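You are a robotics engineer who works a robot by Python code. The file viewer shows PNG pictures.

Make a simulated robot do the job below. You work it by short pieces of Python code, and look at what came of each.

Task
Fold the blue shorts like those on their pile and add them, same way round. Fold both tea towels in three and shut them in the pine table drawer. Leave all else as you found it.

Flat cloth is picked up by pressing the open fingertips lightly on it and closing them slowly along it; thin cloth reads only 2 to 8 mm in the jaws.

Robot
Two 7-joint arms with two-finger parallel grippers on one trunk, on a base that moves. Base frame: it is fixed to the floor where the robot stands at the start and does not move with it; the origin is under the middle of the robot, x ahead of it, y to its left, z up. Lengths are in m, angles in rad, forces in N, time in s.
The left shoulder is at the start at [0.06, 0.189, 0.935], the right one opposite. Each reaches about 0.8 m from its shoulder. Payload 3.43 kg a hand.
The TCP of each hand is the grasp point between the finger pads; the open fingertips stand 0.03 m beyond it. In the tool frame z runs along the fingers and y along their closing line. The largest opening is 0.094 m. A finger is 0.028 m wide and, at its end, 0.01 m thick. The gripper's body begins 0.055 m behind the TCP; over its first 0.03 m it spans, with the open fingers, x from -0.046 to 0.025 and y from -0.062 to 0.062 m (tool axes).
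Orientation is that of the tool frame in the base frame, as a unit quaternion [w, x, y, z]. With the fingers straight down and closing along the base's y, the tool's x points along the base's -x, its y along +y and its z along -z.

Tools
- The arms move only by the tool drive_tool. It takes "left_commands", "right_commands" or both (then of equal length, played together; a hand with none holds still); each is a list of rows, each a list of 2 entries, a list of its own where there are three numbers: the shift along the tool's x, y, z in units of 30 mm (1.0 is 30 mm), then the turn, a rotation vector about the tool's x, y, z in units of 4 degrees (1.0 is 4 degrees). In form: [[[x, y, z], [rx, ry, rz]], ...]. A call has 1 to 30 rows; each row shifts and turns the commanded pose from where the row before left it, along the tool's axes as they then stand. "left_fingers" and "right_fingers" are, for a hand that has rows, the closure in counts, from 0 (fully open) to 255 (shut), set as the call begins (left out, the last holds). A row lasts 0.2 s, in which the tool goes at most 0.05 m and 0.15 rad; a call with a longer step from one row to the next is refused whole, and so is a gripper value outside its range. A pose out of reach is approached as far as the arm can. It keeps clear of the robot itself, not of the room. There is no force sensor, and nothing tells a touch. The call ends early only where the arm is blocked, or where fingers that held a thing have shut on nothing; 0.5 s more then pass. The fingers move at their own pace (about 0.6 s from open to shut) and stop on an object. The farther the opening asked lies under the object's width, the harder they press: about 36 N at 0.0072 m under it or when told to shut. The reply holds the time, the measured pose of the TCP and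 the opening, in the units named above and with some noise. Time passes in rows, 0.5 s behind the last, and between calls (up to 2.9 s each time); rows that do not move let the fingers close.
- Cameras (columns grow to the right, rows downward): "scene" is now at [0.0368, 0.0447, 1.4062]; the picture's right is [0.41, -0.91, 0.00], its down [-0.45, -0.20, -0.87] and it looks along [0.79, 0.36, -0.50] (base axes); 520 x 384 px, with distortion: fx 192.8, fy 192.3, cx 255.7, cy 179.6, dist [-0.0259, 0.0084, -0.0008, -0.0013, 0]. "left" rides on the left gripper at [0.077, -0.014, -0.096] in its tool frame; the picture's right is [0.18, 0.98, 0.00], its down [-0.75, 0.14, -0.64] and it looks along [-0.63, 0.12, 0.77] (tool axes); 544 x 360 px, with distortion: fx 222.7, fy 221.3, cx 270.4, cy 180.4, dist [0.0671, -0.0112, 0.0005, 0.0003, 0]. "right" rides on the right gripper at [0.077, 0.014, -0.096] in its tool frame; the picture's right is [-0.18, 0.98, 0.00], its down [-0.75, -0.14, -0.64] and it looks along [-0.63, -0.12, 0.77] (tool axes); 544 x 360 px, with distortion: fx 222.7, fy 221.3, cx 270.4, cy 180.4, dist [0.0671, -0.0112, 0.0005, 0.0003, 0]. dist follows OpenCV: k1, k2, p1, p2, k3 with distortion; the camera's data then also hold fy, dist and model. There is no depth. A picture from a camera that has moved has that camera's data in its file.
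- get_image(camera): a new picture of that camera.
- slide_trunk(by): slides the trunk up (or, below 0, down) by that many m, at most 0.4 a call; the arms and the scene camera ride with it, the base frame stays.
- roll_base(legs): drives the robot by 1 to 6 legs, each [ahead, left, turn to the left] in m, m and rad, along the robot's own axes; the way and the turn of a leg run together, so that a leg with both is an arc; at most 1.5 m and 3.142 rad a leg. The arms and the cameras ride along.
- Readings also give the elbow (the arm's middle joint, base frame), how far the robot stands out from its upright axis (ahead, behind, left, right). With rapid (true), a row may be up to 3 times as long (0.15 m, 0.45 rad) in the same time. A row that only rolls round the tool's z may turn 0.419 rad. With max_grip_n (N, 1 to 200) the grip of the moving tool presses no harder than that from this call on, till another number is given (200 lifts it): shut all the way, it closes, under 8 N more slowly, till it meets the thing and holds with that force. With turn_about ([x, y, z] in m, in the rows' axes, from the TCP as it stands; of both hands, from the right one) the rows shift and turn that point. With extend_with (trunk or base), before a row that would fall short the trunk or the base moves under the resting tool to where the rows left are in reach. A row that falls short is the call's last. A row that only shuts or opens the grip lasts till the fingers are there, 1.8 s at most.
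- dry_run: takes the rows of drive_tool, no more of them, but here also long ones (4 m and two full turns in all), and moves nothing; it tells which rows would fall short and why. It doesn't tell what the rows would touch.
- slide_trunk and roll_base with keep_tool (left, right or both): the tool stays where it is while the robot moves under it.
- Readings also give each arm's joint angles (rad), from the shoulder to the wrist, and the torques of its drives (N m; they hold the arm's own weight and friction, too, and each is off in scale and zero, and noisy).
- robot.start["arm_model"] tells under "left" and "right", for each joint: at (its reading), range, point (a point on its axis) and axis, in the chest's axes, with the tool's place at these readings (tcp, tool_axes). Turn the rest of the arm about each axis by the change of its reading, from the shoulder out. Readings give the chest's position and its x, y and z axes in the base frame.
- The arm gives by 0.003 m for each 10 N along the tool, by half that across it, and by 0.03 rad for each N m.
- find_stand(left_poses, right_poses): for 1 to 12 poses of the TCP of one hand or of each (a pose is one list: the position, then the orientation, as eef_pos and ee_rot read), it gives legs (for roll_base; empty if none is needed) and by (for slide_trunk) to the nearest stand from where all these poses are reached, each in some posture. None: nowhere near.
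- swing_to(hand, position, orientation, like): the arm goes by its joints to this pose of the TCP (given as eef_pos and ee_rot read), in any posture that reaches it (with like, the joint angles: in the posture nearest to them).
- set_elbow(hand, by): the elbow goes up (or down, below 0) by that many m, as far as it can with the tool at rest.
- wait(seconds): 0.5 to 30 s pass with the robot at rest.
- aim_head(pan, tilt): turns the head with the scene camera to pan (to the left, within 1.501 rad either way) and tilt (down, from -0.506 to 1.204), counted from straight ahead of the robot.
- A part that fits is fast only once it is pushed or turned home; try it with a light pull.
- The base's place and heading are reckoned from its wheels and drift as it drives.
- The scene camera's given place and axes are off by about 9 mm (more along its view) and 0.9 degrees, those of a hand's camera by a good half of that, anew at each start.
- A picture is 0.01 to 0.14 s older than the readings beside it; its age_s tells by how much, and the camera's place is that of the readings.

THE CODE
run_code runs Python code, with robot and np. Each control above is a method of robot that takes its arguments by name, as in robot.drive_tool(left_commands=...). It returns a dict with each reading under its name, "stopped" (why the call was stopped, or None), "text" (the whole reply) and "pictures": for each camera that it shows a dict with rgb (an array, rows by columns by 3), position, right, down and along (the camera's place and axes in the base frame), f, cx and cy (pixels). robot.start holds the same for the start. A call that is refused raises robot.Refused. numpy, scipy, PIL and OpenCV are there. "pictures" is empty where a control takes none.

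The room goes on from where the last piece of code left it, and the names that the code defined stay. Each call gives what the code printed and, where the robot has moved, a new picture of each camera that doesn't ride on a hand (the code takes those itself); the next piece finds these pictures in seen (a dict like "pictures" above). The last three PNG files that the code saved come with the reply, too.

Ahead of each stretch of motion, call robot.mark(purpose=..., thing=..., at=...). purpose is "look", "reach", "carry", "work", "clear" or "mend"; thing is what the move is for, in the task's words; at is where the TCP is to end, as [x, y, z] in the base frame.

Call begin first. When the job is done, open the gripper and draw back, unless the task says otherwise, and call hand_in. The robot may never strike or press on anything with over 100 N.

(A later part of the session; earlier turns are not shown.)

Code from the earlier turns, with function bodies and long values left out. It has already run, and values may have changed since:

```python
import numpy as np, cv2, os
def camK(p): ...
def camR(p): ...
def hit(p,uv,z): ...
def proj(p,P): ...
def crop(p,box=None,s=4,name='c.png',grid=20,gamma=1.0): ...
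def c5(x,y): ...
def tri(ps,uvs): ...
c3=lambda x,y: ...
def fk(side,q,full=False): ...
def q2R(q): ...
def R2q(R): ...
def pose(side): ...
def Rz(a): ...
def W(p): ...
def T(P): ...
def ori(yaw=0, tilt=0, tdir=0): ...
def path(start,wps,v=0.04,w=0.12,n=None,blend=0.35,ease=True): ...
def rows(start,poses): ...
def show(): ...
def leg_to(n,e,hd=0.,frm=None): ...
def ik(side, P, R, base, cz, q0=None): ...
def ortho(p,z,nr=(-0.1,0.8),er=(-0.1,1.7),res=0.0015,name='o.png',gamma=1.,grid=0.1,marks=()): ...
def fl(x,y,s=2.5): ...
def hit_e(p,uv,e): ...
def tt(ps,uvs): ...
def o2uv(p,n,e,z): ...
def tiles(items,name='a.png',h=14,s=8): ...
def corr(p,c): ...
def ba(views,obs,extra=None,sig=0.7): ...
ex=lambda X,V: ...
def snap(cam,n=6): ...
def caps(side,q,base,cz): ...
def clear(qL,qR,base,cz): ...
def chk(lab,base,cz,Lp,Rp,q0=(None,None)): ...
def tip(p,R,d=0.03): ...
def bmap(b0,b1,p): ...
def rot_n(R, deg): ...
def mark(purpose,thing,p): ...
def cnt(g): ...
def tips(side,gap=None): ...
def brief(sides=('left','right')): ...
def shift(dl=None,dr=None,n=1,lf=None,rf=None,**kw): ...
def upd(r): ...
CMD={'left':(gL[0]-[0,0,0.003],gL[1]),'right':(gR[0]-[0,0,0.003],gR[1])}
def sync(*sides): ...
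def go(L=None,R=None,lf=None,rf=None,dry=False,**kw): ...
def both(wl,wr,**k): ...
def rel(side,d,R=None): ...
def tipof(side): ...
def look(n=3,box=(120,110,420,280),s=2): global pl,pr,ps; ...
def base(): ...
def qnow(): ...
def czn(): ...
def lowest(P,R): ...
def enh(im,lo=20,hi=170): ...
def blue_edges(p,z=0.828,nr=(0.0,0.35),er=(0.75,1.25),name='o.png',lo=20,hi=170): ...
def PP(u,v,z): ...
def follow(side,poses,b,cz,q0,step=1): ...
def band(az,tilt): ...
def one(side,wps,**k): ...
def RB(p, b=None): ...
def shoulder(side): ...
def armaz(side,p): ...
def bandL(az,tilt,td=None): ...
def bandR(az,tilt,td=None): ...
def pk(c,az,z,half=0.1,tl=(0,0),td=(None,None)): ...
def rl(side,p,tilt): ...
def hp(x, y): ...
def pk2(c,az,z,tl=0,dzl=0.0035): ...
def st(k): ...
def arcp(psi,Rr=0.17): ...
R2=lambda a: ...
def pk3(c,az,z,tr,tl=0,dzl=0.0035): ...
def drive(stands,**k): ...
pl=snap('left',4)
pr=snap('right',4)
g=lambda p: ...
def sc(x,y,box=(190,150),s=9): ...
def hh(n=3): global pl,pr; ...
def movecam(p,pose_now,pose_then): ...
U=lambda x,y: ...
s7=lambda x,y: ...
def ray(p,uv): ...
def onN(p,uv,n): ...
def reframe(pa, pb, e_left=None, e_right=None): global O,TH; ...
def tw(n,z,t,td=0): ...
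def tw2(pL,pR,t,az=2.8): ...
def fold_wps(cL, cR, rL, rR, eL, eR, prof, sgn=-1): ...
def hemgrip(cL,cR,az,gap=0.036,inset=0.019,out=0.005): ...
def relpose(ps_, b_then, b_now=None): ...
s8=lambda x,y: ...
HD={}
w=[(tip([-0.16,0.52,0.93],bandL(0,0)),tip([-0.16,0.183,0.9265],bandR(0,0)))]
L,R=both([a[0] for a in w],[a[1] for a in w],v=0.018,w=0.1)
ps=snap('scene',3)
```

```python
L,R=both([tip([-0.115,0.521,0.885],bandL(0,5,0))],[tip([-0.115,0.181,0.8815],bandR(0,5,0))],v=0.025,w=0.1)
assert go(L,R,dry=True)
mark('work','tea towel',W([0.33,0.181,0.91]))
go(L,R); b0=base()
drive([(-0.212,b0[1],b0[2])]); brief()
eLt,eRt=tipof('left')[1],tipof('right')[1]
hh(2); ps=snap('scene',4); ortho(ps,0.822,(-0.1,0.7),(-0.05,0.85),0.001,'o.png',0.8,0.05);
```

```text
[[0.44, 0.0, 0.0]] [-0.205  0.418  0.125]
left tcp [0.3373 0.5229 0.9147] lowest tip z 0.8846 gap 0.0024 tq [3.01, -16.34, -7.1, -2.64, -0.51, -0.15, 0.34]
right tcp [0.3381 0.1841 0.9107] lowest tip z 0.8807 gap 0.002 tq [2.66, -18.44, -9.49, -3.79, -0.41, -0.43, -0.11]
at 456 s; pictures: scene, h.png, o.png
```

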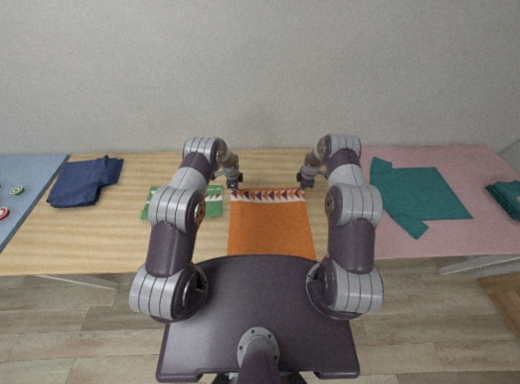

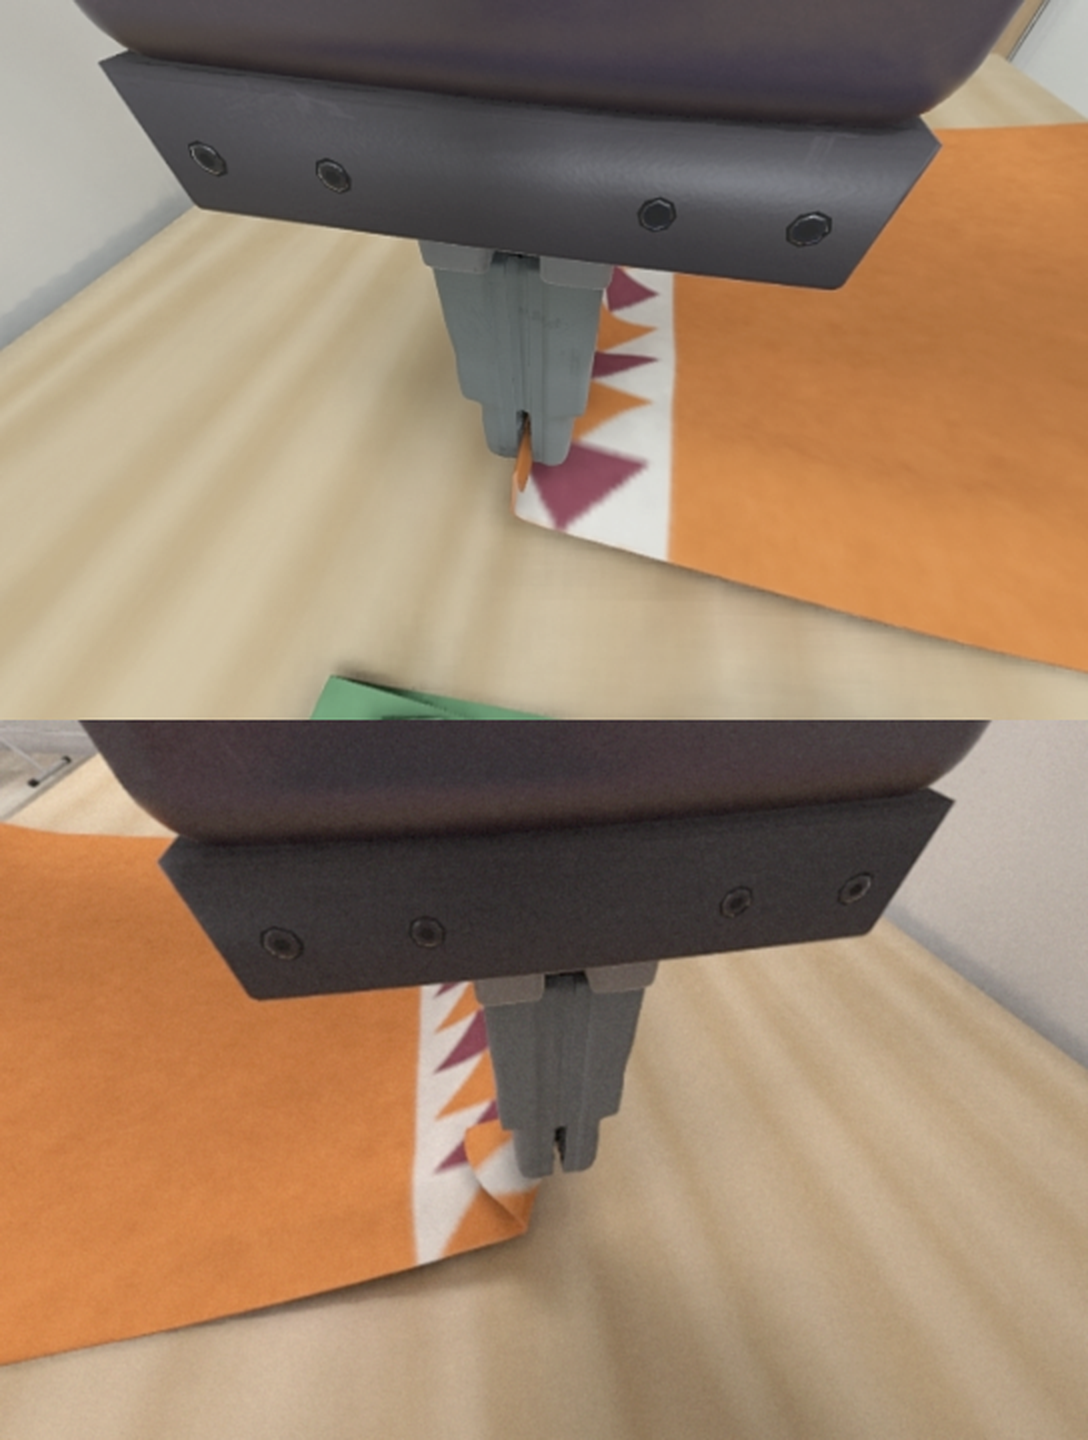

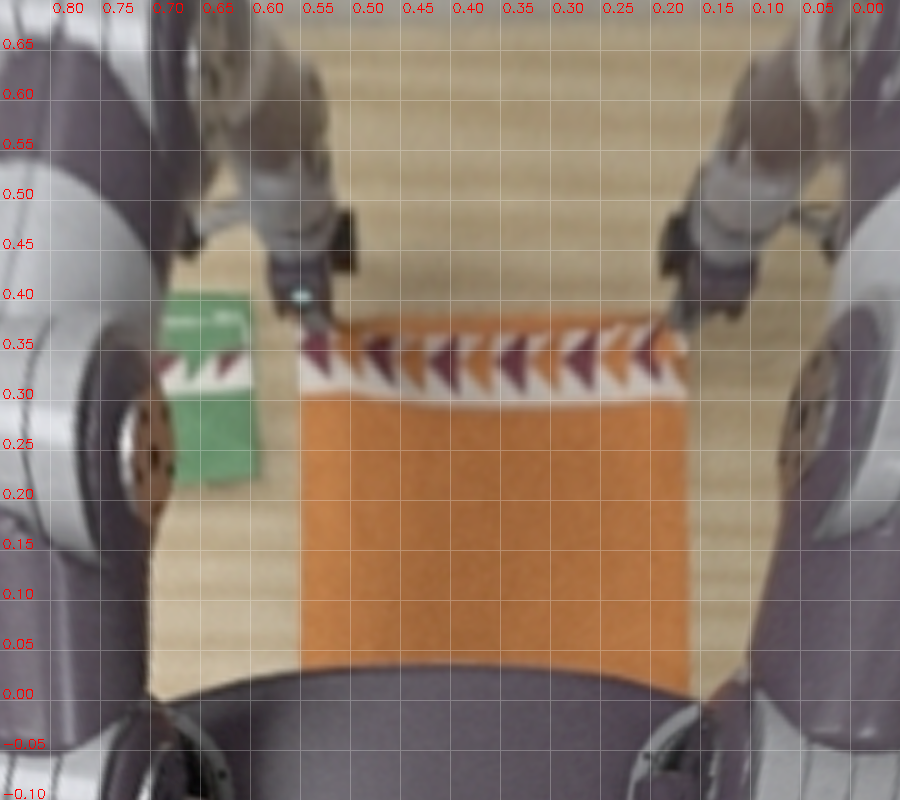

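```python
eLt,eRt=0.524,0.181
w=[tw2([0.42,eLt,0.9185],[0.42,eRt,0.915],17,0),tw2([0.49,eLt,0.9835],[0.49,eRt,0.98],31,0)]
L,R=both([a[0] for a in w],[a[1] for a in w],v=0.025,w=0.1)
assert go(L,R,dry=True)
mark('work','tea towel',R[-1][0])
go(L,R); brief()
hh(2); ps=snap('scene',4); ortho(ps,0.822,(-0.1,0.7),(-0.05,0.85),0.001,'o.png',0.8,0.05);
```

```text
left tcp [0.4747 0.5247 1.0095] lowest tip z 0.9822 gap 0.0024 tq [3.91, -17.8, -9.22, -4.57, -0.33, -0.82, 0.28]
right tcp [0.4745 0.1841 1.0062] lowest tip z 0.9794 gap 0.002 tq [3.21, -19.64, -11.15, -5.82, -0.2, -0.96, -0.11]
at 458 s; pictures: scene, h.png, o.png
```

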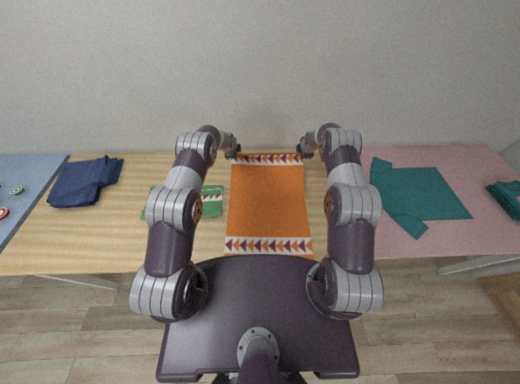

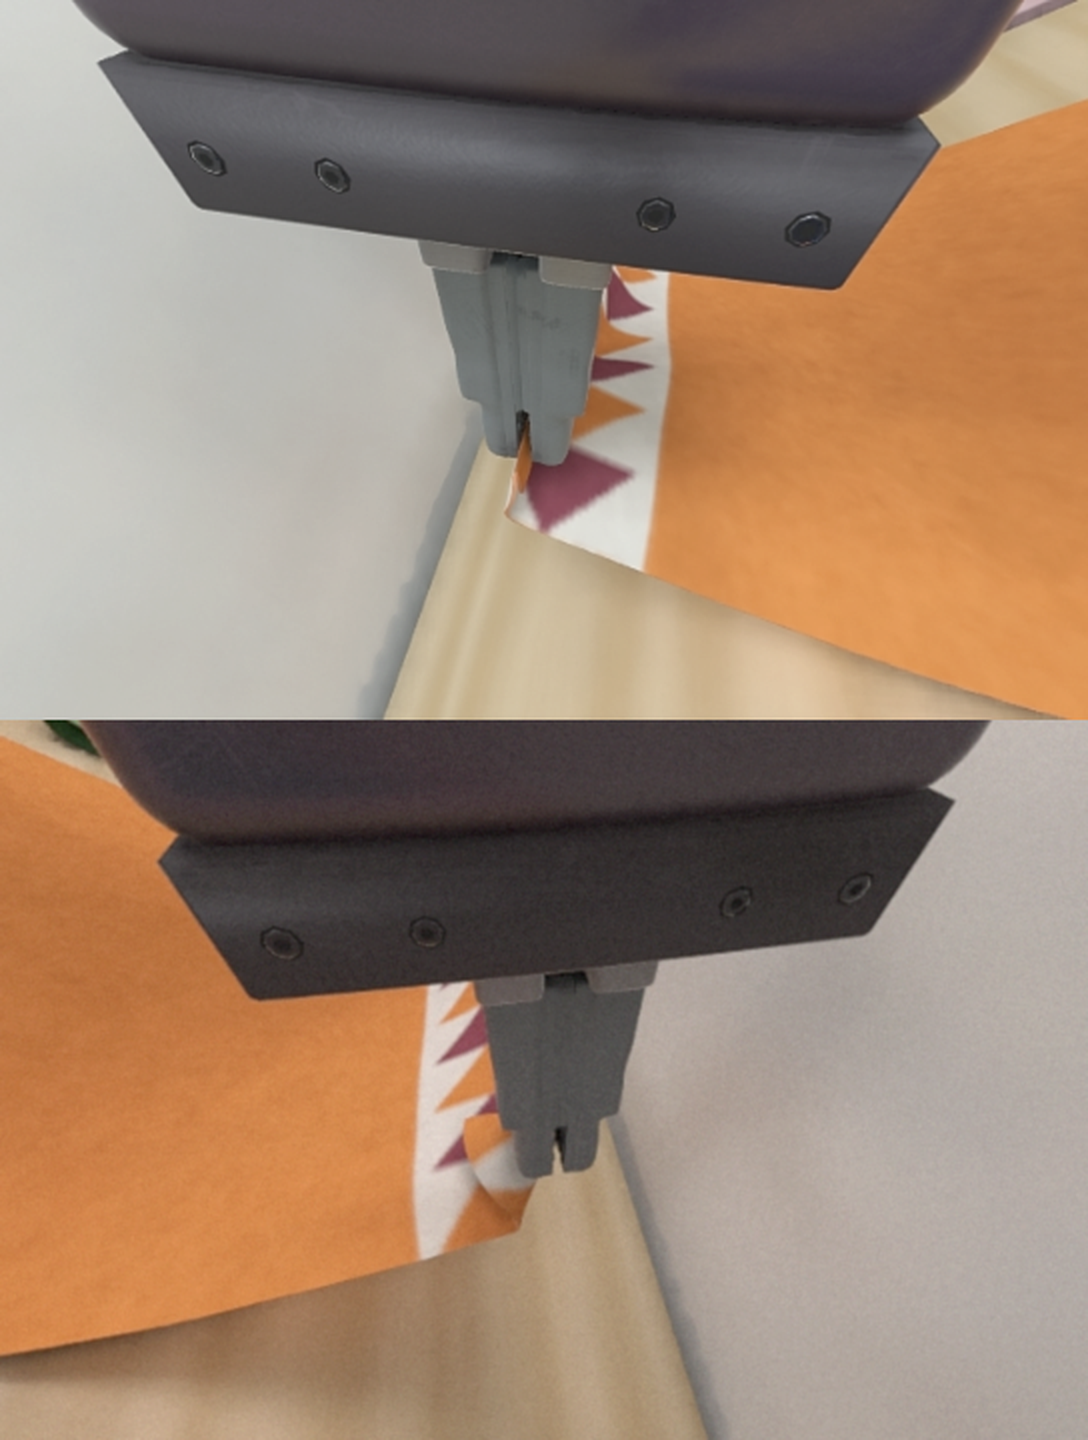

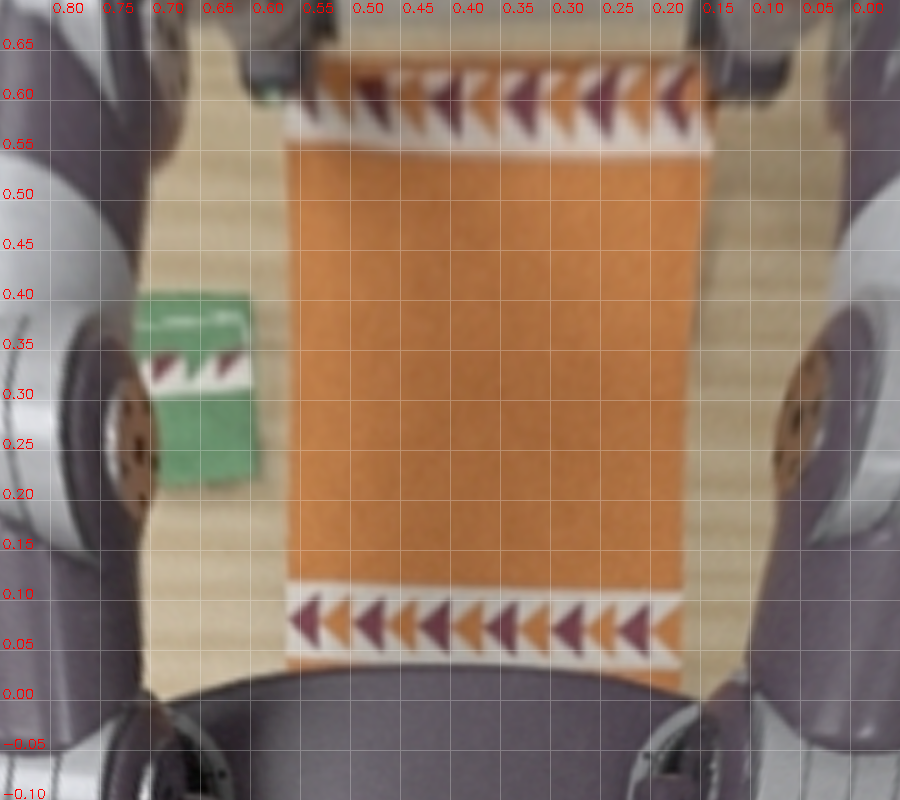

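```python
def fw(cL,cR,rL,rR,eL,eR,prof,az): return [tw2([cL-f*rL,eL,0.8255+h],[cR-f*rR,eR,0.822+h],t,az) for f,h,t in prof]
w=fw(0.404,0.394,0.147,0.145,0.532,0.188,[(-0.15,0.138,25),(0.35,0.098,15),(0.72,0.056,7),(1.02,0.03,0),(0.94,0.009,0)],-1.2)
L,R=both([a[0] for a in w],[a[1] for a in w],v=0.022,w=0.1,blend=0.2)
assert go(L,R,dry=True)
mark('work','tea towel',R[-1][0])
go(L,R); brief()
hh(2); ps=snap('scene',4); ortho(ps,0.824,(-0.05,0.5),(0.05,0.7),0.0007,'o.png',0.9,0.05);
```

```text
left tcp [0.2658 0.5309 0.8651] lowest tip z 0.8350 gap 0.0024 tq [2.5, -14.32, -6.24, -1.81, -0.39, -0.03, 0.3]
right tcp [0.2581 0.1894 0.8617] lowest tip z 0.8316 gap 0.002 tq [1.97, -16.2, -7.59, -2.29, -0.34, -0.21, -0.05]
at 462 s; pictures: scene, h.png, o.png
```

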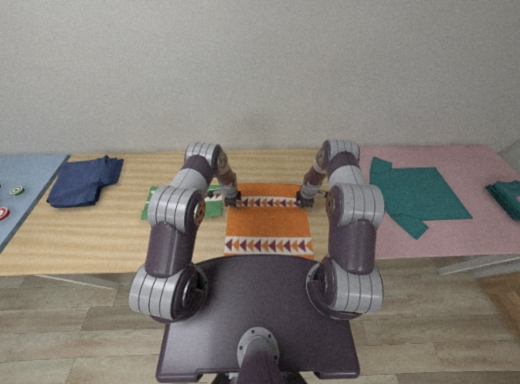

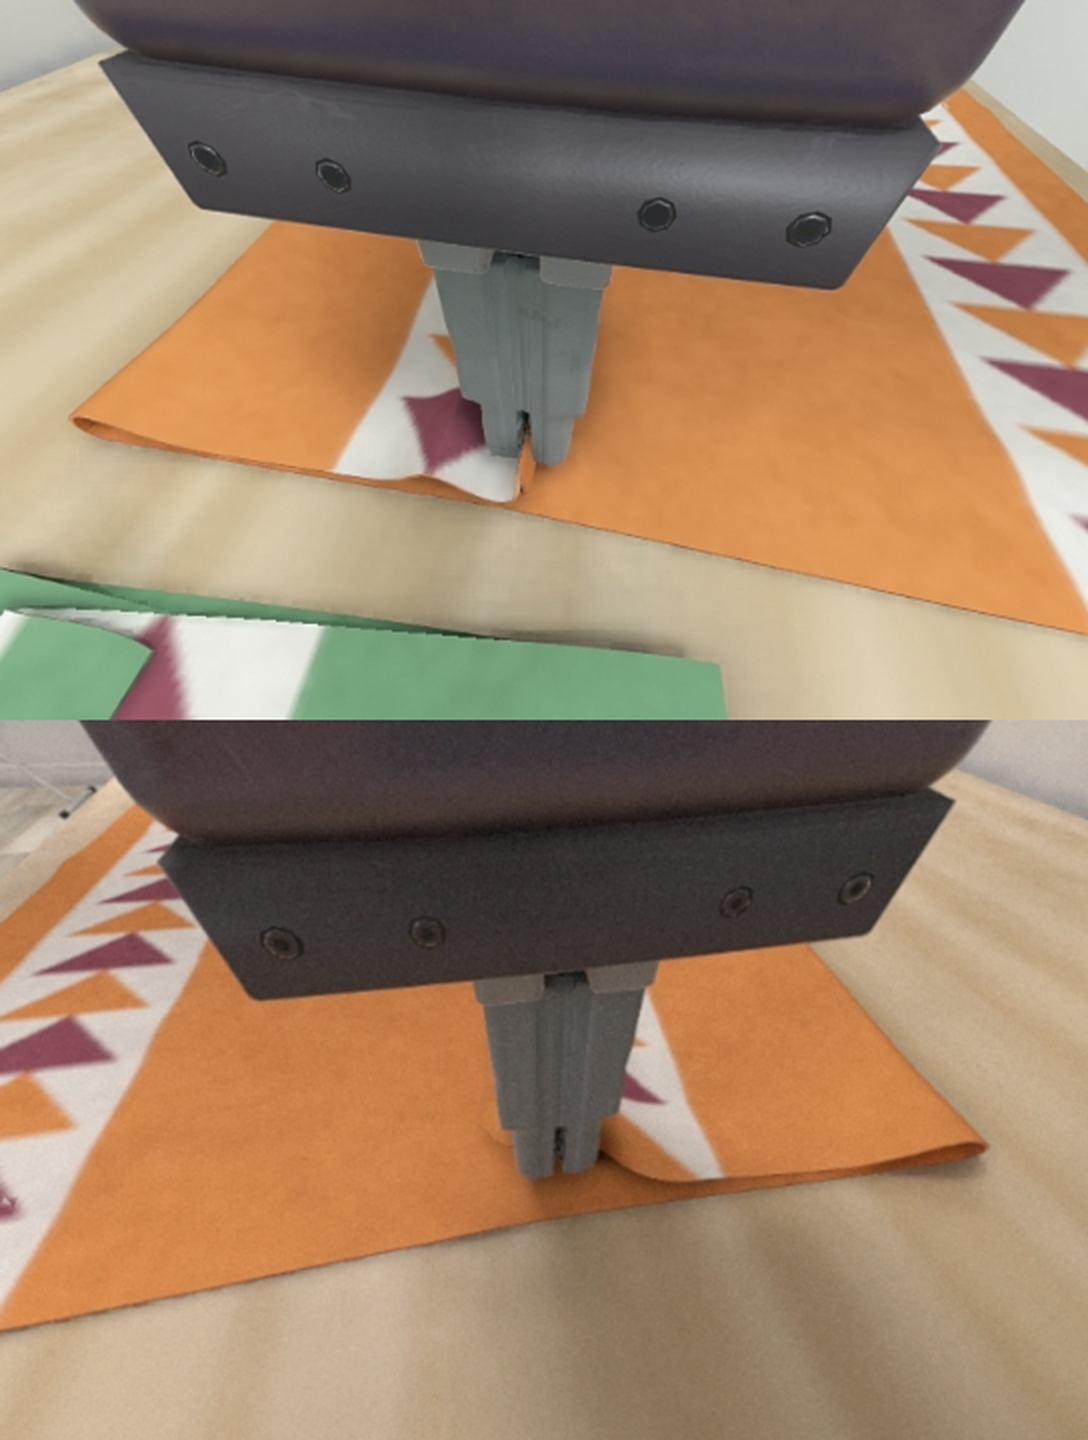

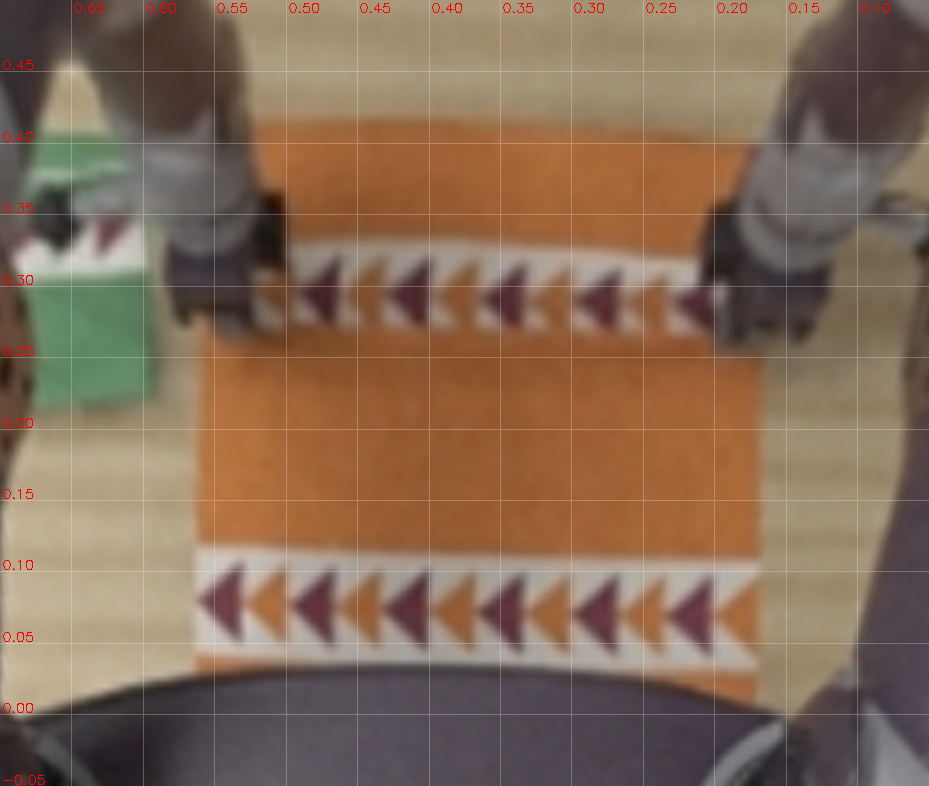

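```python
mark('clear','tea towel',W([0.24,0.188,0.9]))
go([CMD['left']]*3,[CMD['right']]*3,lf=cnt(0.036),rf=cnt(0.036))
w=[tw2([0.258,0.533,0.865],[0.25,0.187,0.862],0,-1.2),tw2([0.17,0.538,0.895],[0.16,0.186,0.892],0,-1.2),tw2([0.045,0.543,0.88],[0.035,0.186,0.877],0,-1.2)]
L,R=both([a[0] for a in w],[a[1] for a in w],v=0.03,w=0.1)
assert go(L,R,dry=True)
mark('reach','tea towel',R[-1][0])
go(L,R); brief()
hh(2); ps=snap('scene',4); ortho(ps,0.824,(-0.05,0.5),(0.05,0.7),0.0007,'o.png',0.9,0.05);
```

```text
left tcp [0.0446 0.5427 0.9109] lowest tip z 0.8809 gap 0.0364 tq [1.34, -8.94, -3.98, 0.51, -0.03, -0.1, 0.26]
right tcp [0.0347 0.1868 0.9076] lowest tip z 0.8775 gap 0.036 tq [-0.52, -9.7, -4.92, 0.8, 0.12, -0.02, -0.07]
at 465 s; pictures: scene, h.png, o.png
```

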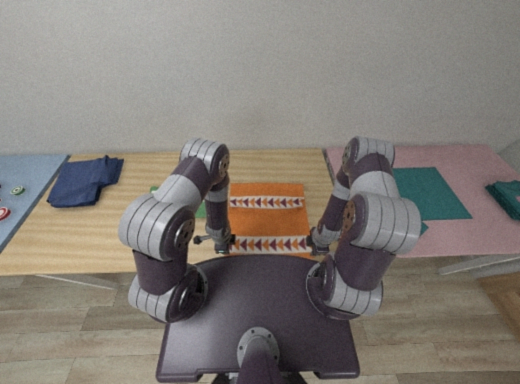

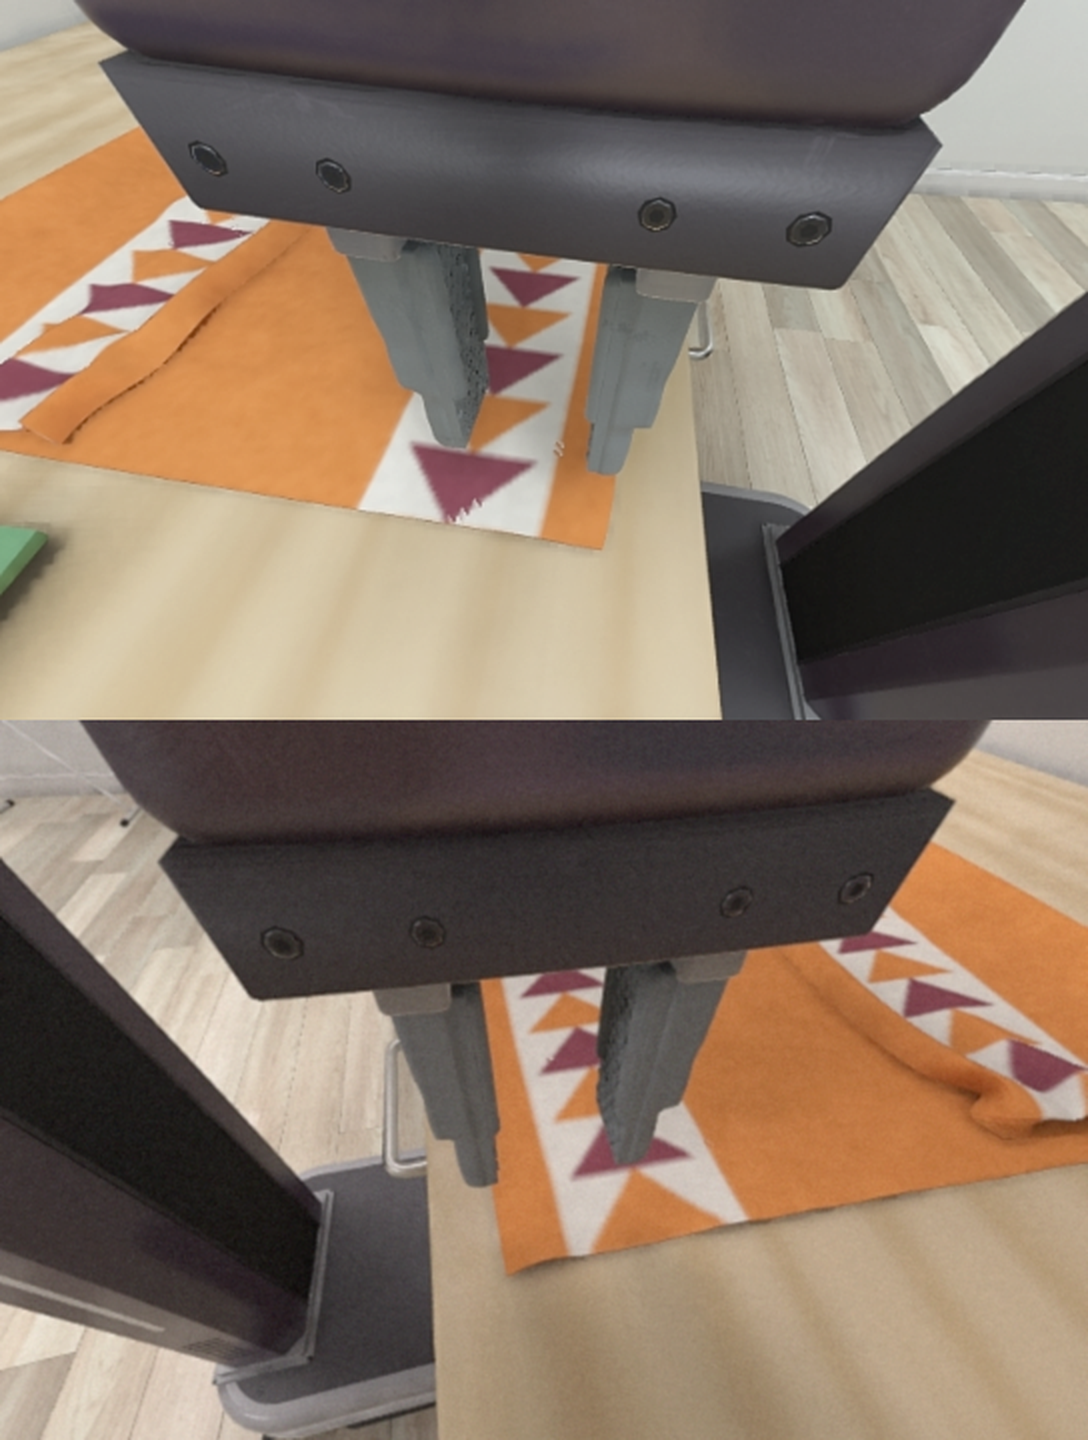

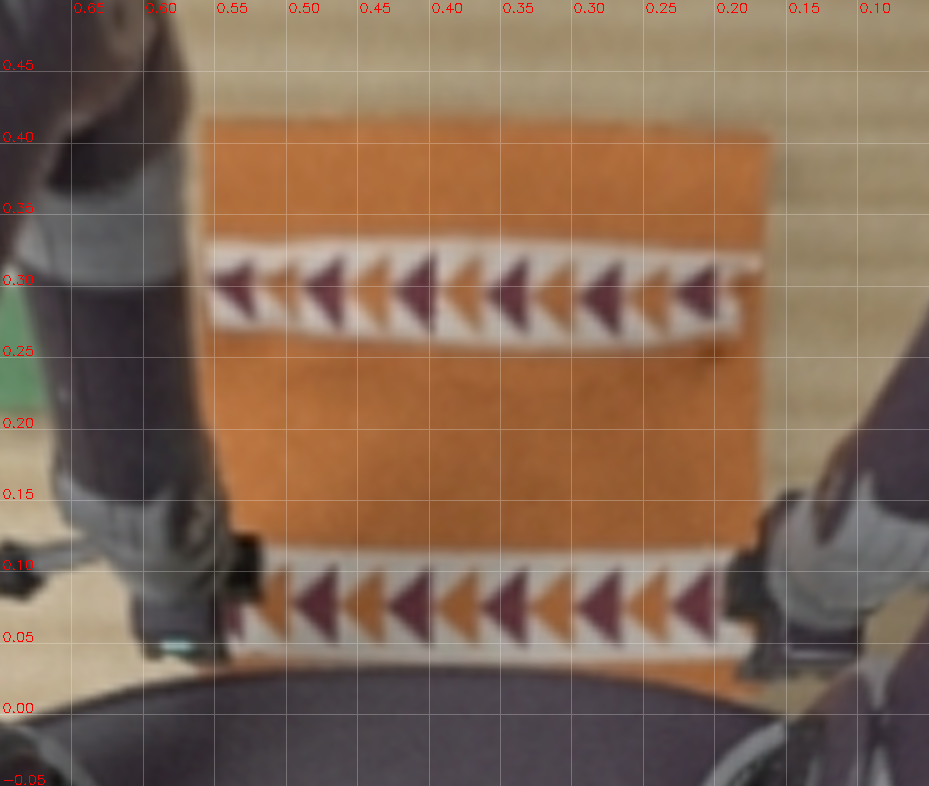

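```python
cLn=T(hit(pl,U(603,548),0.825)[0]); cRn=T(hit(pr,U(507,1275),0.823)[0]); print(cLn.round(4),cRn.round(4))
gL,gR=hemgrip(cLn,cRn,-0.5,gap=0.031,inset=0.019,out=0.003); print(gL,gR)
RLg=bandL(-1,0.7,-1); RRg=bandR(0,0.5,0)
L,R=both([tip(np.r_[gL,0.855],RLg),tip(np.r_[gL,0.836],RLg)],[tip(np.r_[gR,0.852],RRg),tip(np.r_[gR,0.833],RRg)],v=0.018)
for d in (0.005,0.009,0.012,0.014):
    L.append(tip(np.r_[gL,0.836-d],RLg)); R.append(tip(np.r_[gR,0.833-d],RRg))
assert go(L,R,dry=True)
mark('reach','tea towel',R[-1][0])
go(L,R,lf=cnt(0.031),rf=cnt(0.031)); brief(); hh(2)
```

```text
[0.0155 0.5557 0.825 ] [0.0166 0.1653 0.823 ]
[0.0278 0.5366] [0.0292 0.1842]
left tcp [0.0265 0.5361 0.8536] lowest tip z 0.8234 gap 0.0304 tq [0.91, -9.24, -2.6, 0.4, -0.21, -0.32, 0.17]
right tcp [0.0284 0.1848 0.8506] lowest tip z 0.8204 gap 0.031 tq [-0.32, -8.96, -3.02, 0.98, 0.0, 0.0, -0.09]
at 468 s; pictures: scene, h.png
```

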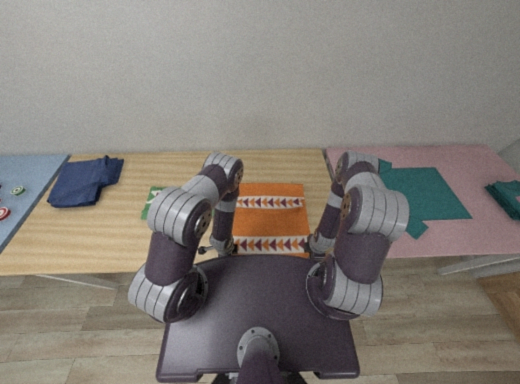

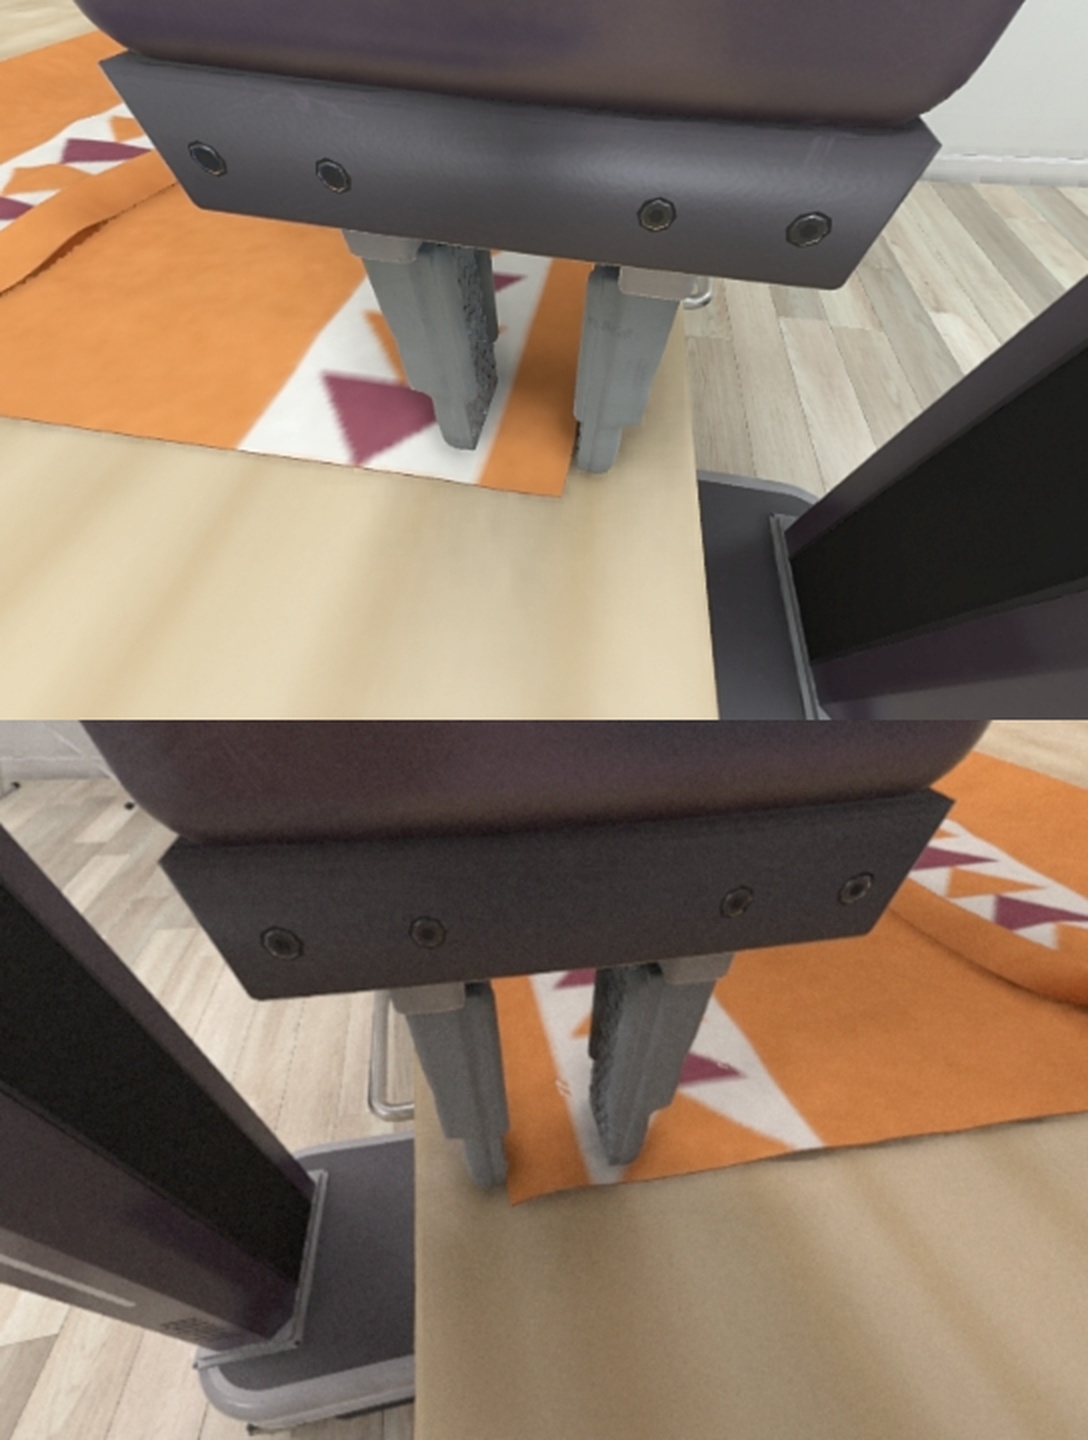

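```python
L=[tip(np.r_[gL,0.8213],RLg)]*4; R=[tip(np.r_[gR,0.8184],RRg)]*4
go(L,R,lf=255,rf=255,max_grip_n=7.8)
go([CMD['left']]*2,[CMD['right']]*2,lf=255,rf=255,max_grip_n=32); brief(); hh(2)
ps=snap('scene',4); ortho(ps,0.824,(-0.05,0.5),(0.05,0.7),0.0007,'o.png',0.9,0.05);
```

```text
STOPPED: stopped in row 4 (right hand): the arm was blocked; the commanded pose is now the measured one
>> stopped in row 4 (right hand): the arm was blocked; the commanded pose is now the measured one
left tcp [0.0274 0.5359 0.8542] lowest tip z 0.8242 gap 0.0014 tq [0.88, -9.55, -2.07, 1.69, 0.1, -0.2, 0.27]
right tcp [0.0286 0.1845 0.8508] lowest tip z 0.8207 gap 0.002 tq [-0.06, -10.14, -3.6, 0.89, 0.17, -0.09, -0.12]
at 473 s; pictures: scene, h.png, o.png
```

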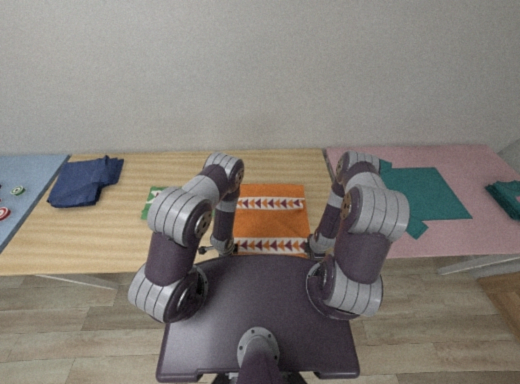

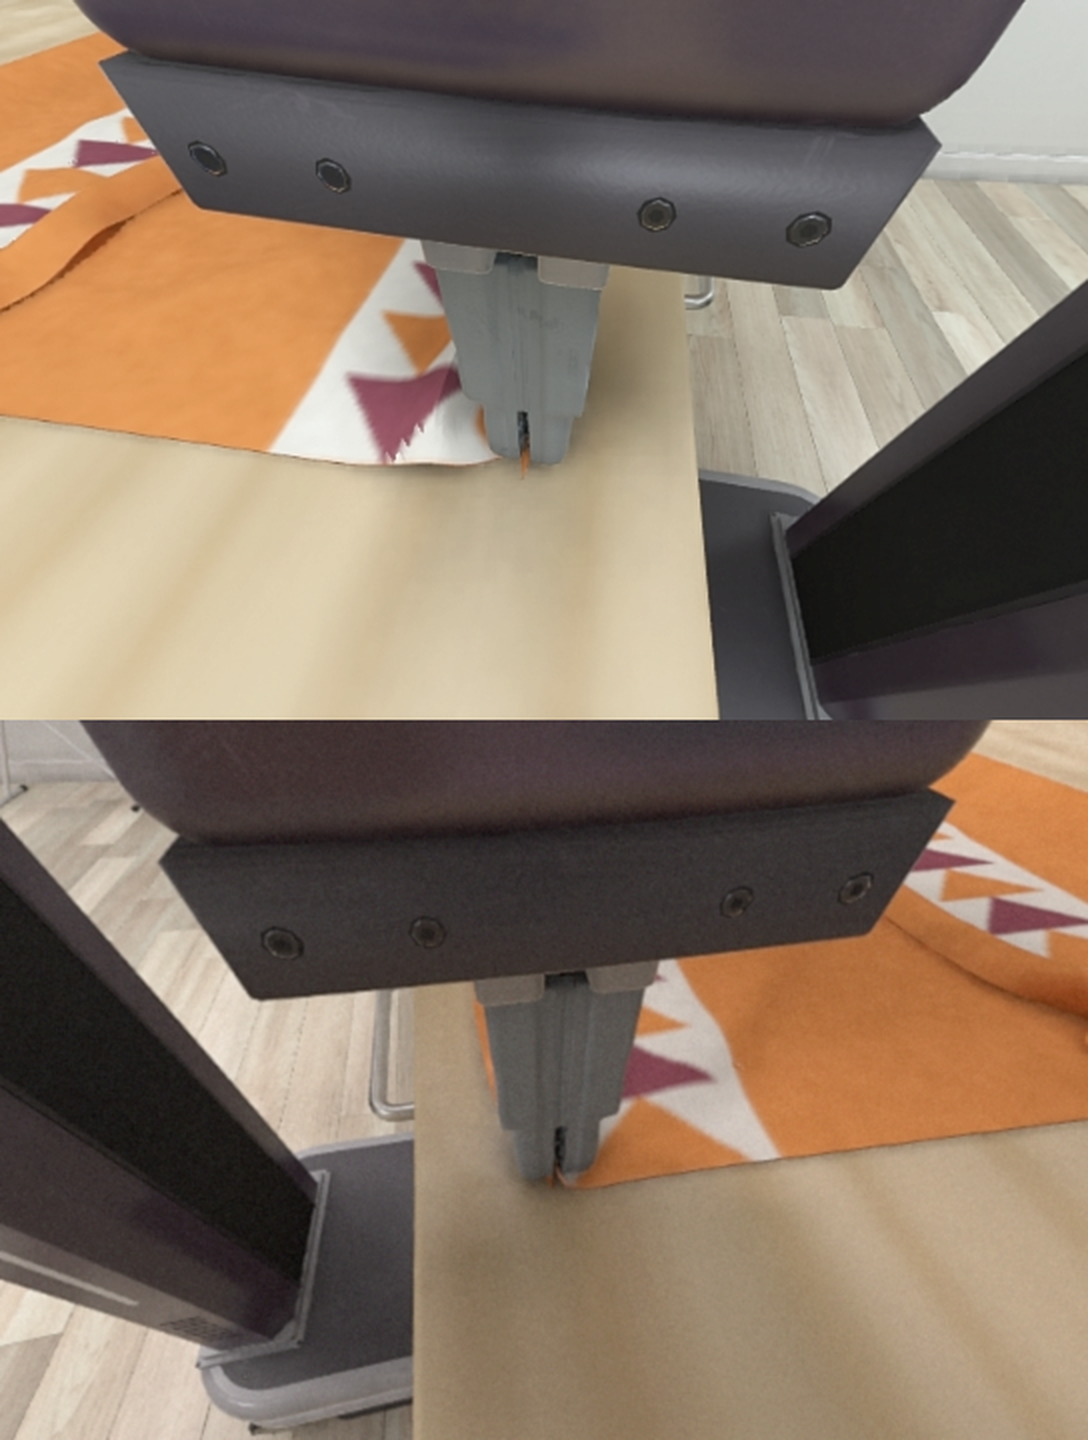

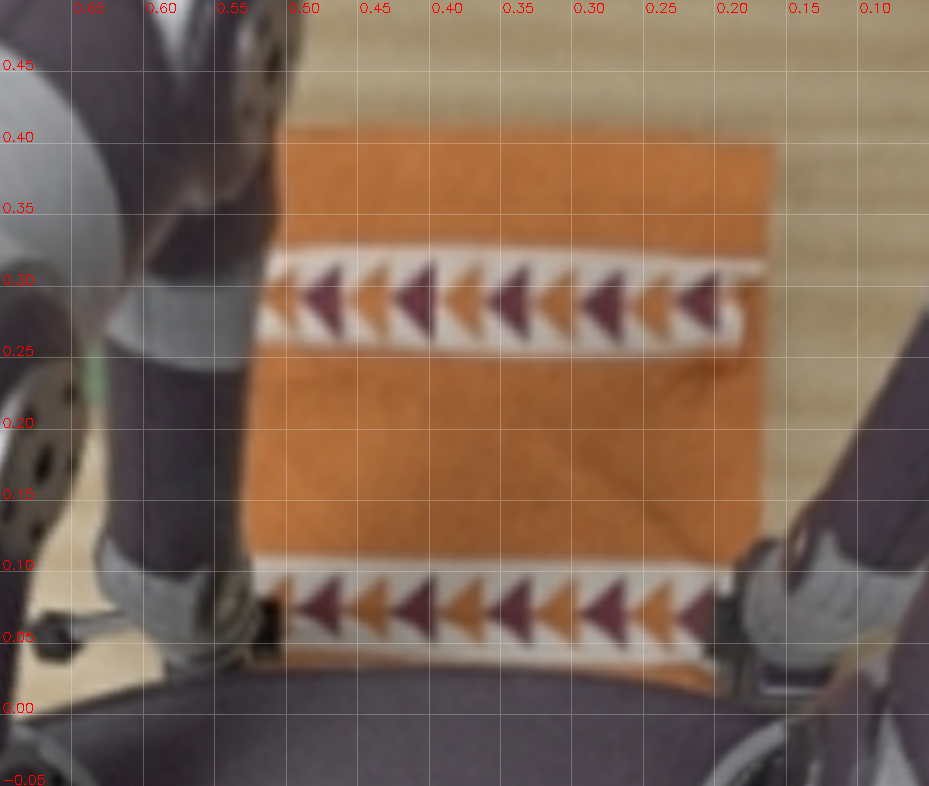

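```python
sL,sR=tipof('left'),tipof('right'); fL=np.array([0.393,0.536]); fR=np.array([0.376,0.180])
prof=[(0.015,0.02),(0.12,0.075),(0.32,0.135),(0.52,0.148),(0.72,0.10),(0.9,0.045),(1.0,0.010)]
w=[tw2(np.r_[sL[:2]+(fL-sL[:2])*f,0.8255+h],np.r_[sR[:2]+(fR-sR[:2])*f,0.822+h*0.97],0,-1.5) for f,h in prof]
L,R=both([a[0] for a in w],[a[1] for a in w],v=0.027,w=0.1)
assert go(L,R,dry=True)
mark('work','tea towel',R[-1][0])
print(go(L,R),len(L)); brief()
hh(2); ps=snap('scene',4); ortho(ps,0.824,(-0.05,0.5),(0.05,0.7),0.0007,'o.png',0.9,0.05);
```

```text
right off aim by [0.0021 0.0012 0.003 ]
True 20
left tcp [0.3924 0.5365 0.8662] lowest tip z 0.8362 gap 0.0012 tq [2.58, -18.11, -8.6, -3.85, -0.39, -0.25, 0.2]
right tcp [0.3781 0.1812 0.8647] lowest tip z 0.8347 gap 0.002 tq [1.56, -14.76, -6.37, -2.74, -0.48, -0.16, -0.15]
at 478 s; pictures: scene, h.png, o.png
```

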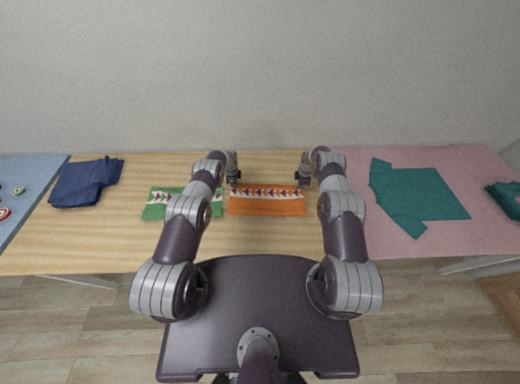

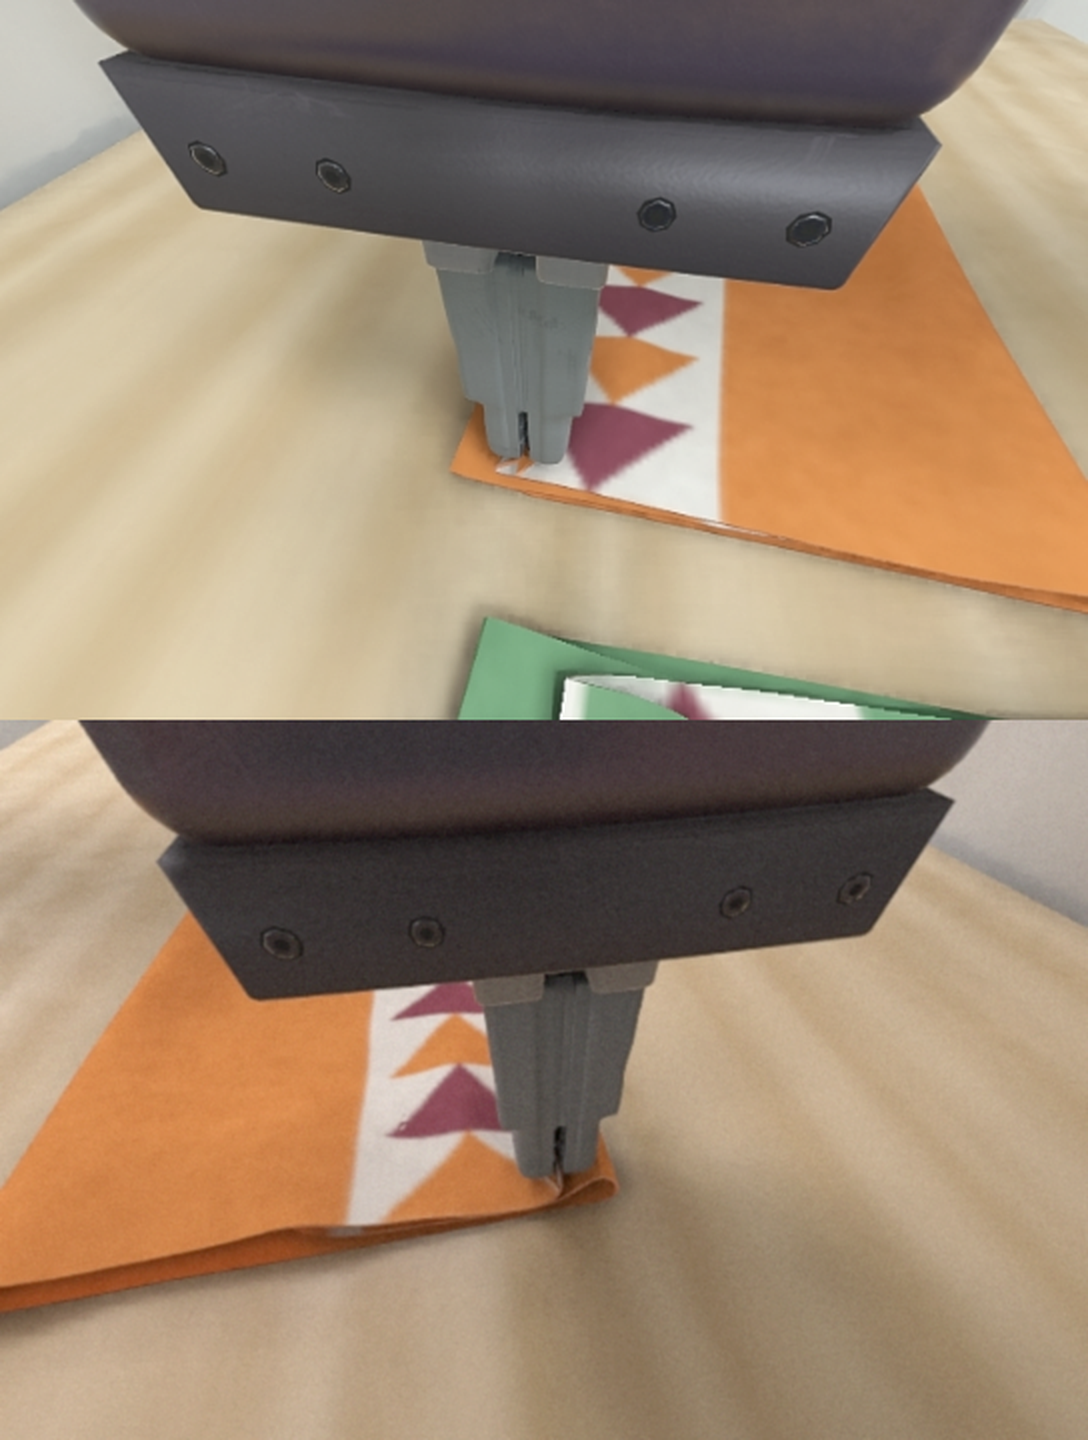

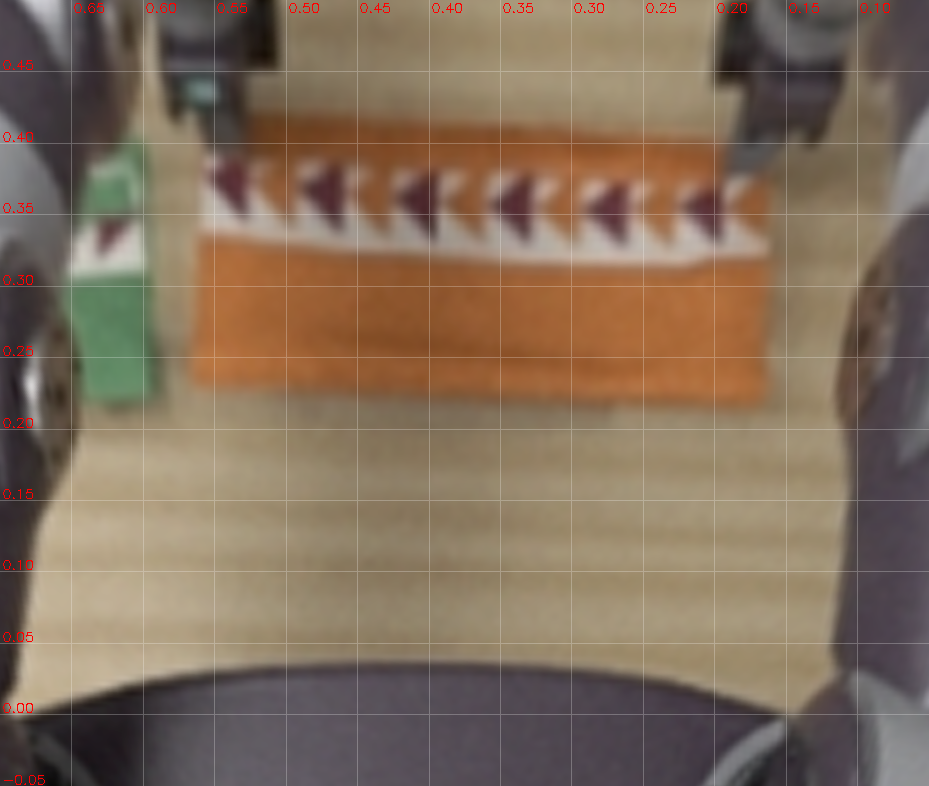

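```python
w=tw2([0.392,0.536,0.8335],[0.375,0.181,0.8305],4,-1.5)
mark('clear','tea towel',W([0.42,0.181,0.9]))
go([w[0]]*2,[w[1]]*2,lf=cnt(0.036),rf=cnt(0.036))
w=[tw2([0.41,0.536,0.8335],[0.393,0.181,0.830],7,-1.5),tw2([0.438,0.536,0.835],[0.421,0.181,0.8315],11,-1.5),tw2([0.446,0.536,0.848],[0.43,0.181,0.845],13,-1.5),tw2([0.435,0.536,0.895],[0.42,0.181,0.892],13,-1.5)]
L,R=both([a[0] for a in w],[a[1] for a in w],v=0.018,w=0.1)
assert go(L,R,dry=True)
go(L,R); brief()
hh(2); ps=snap('scene',4); ortho(ps,0.824,(0.1,0.5),(0.05,1.05),0.0007,'o.png',0.9,0.05);
```

```text
left tcp [0.4281 0.5373 0.9243] lowest tip z 0.8908 gap 0.036 tq [0.43, -18.31, -9.28, -4.58, -0.02, -0.42, 0.32]
right tcp [0.4141 0.1816 0.9227] lowest tip z 0.8892 gap 0.036 tq [-0.27, -19.48, -10.21, -4.35, -0.06, -0.24, -0.03]
at 481 s; pictures: scene, h.png, o.png
```

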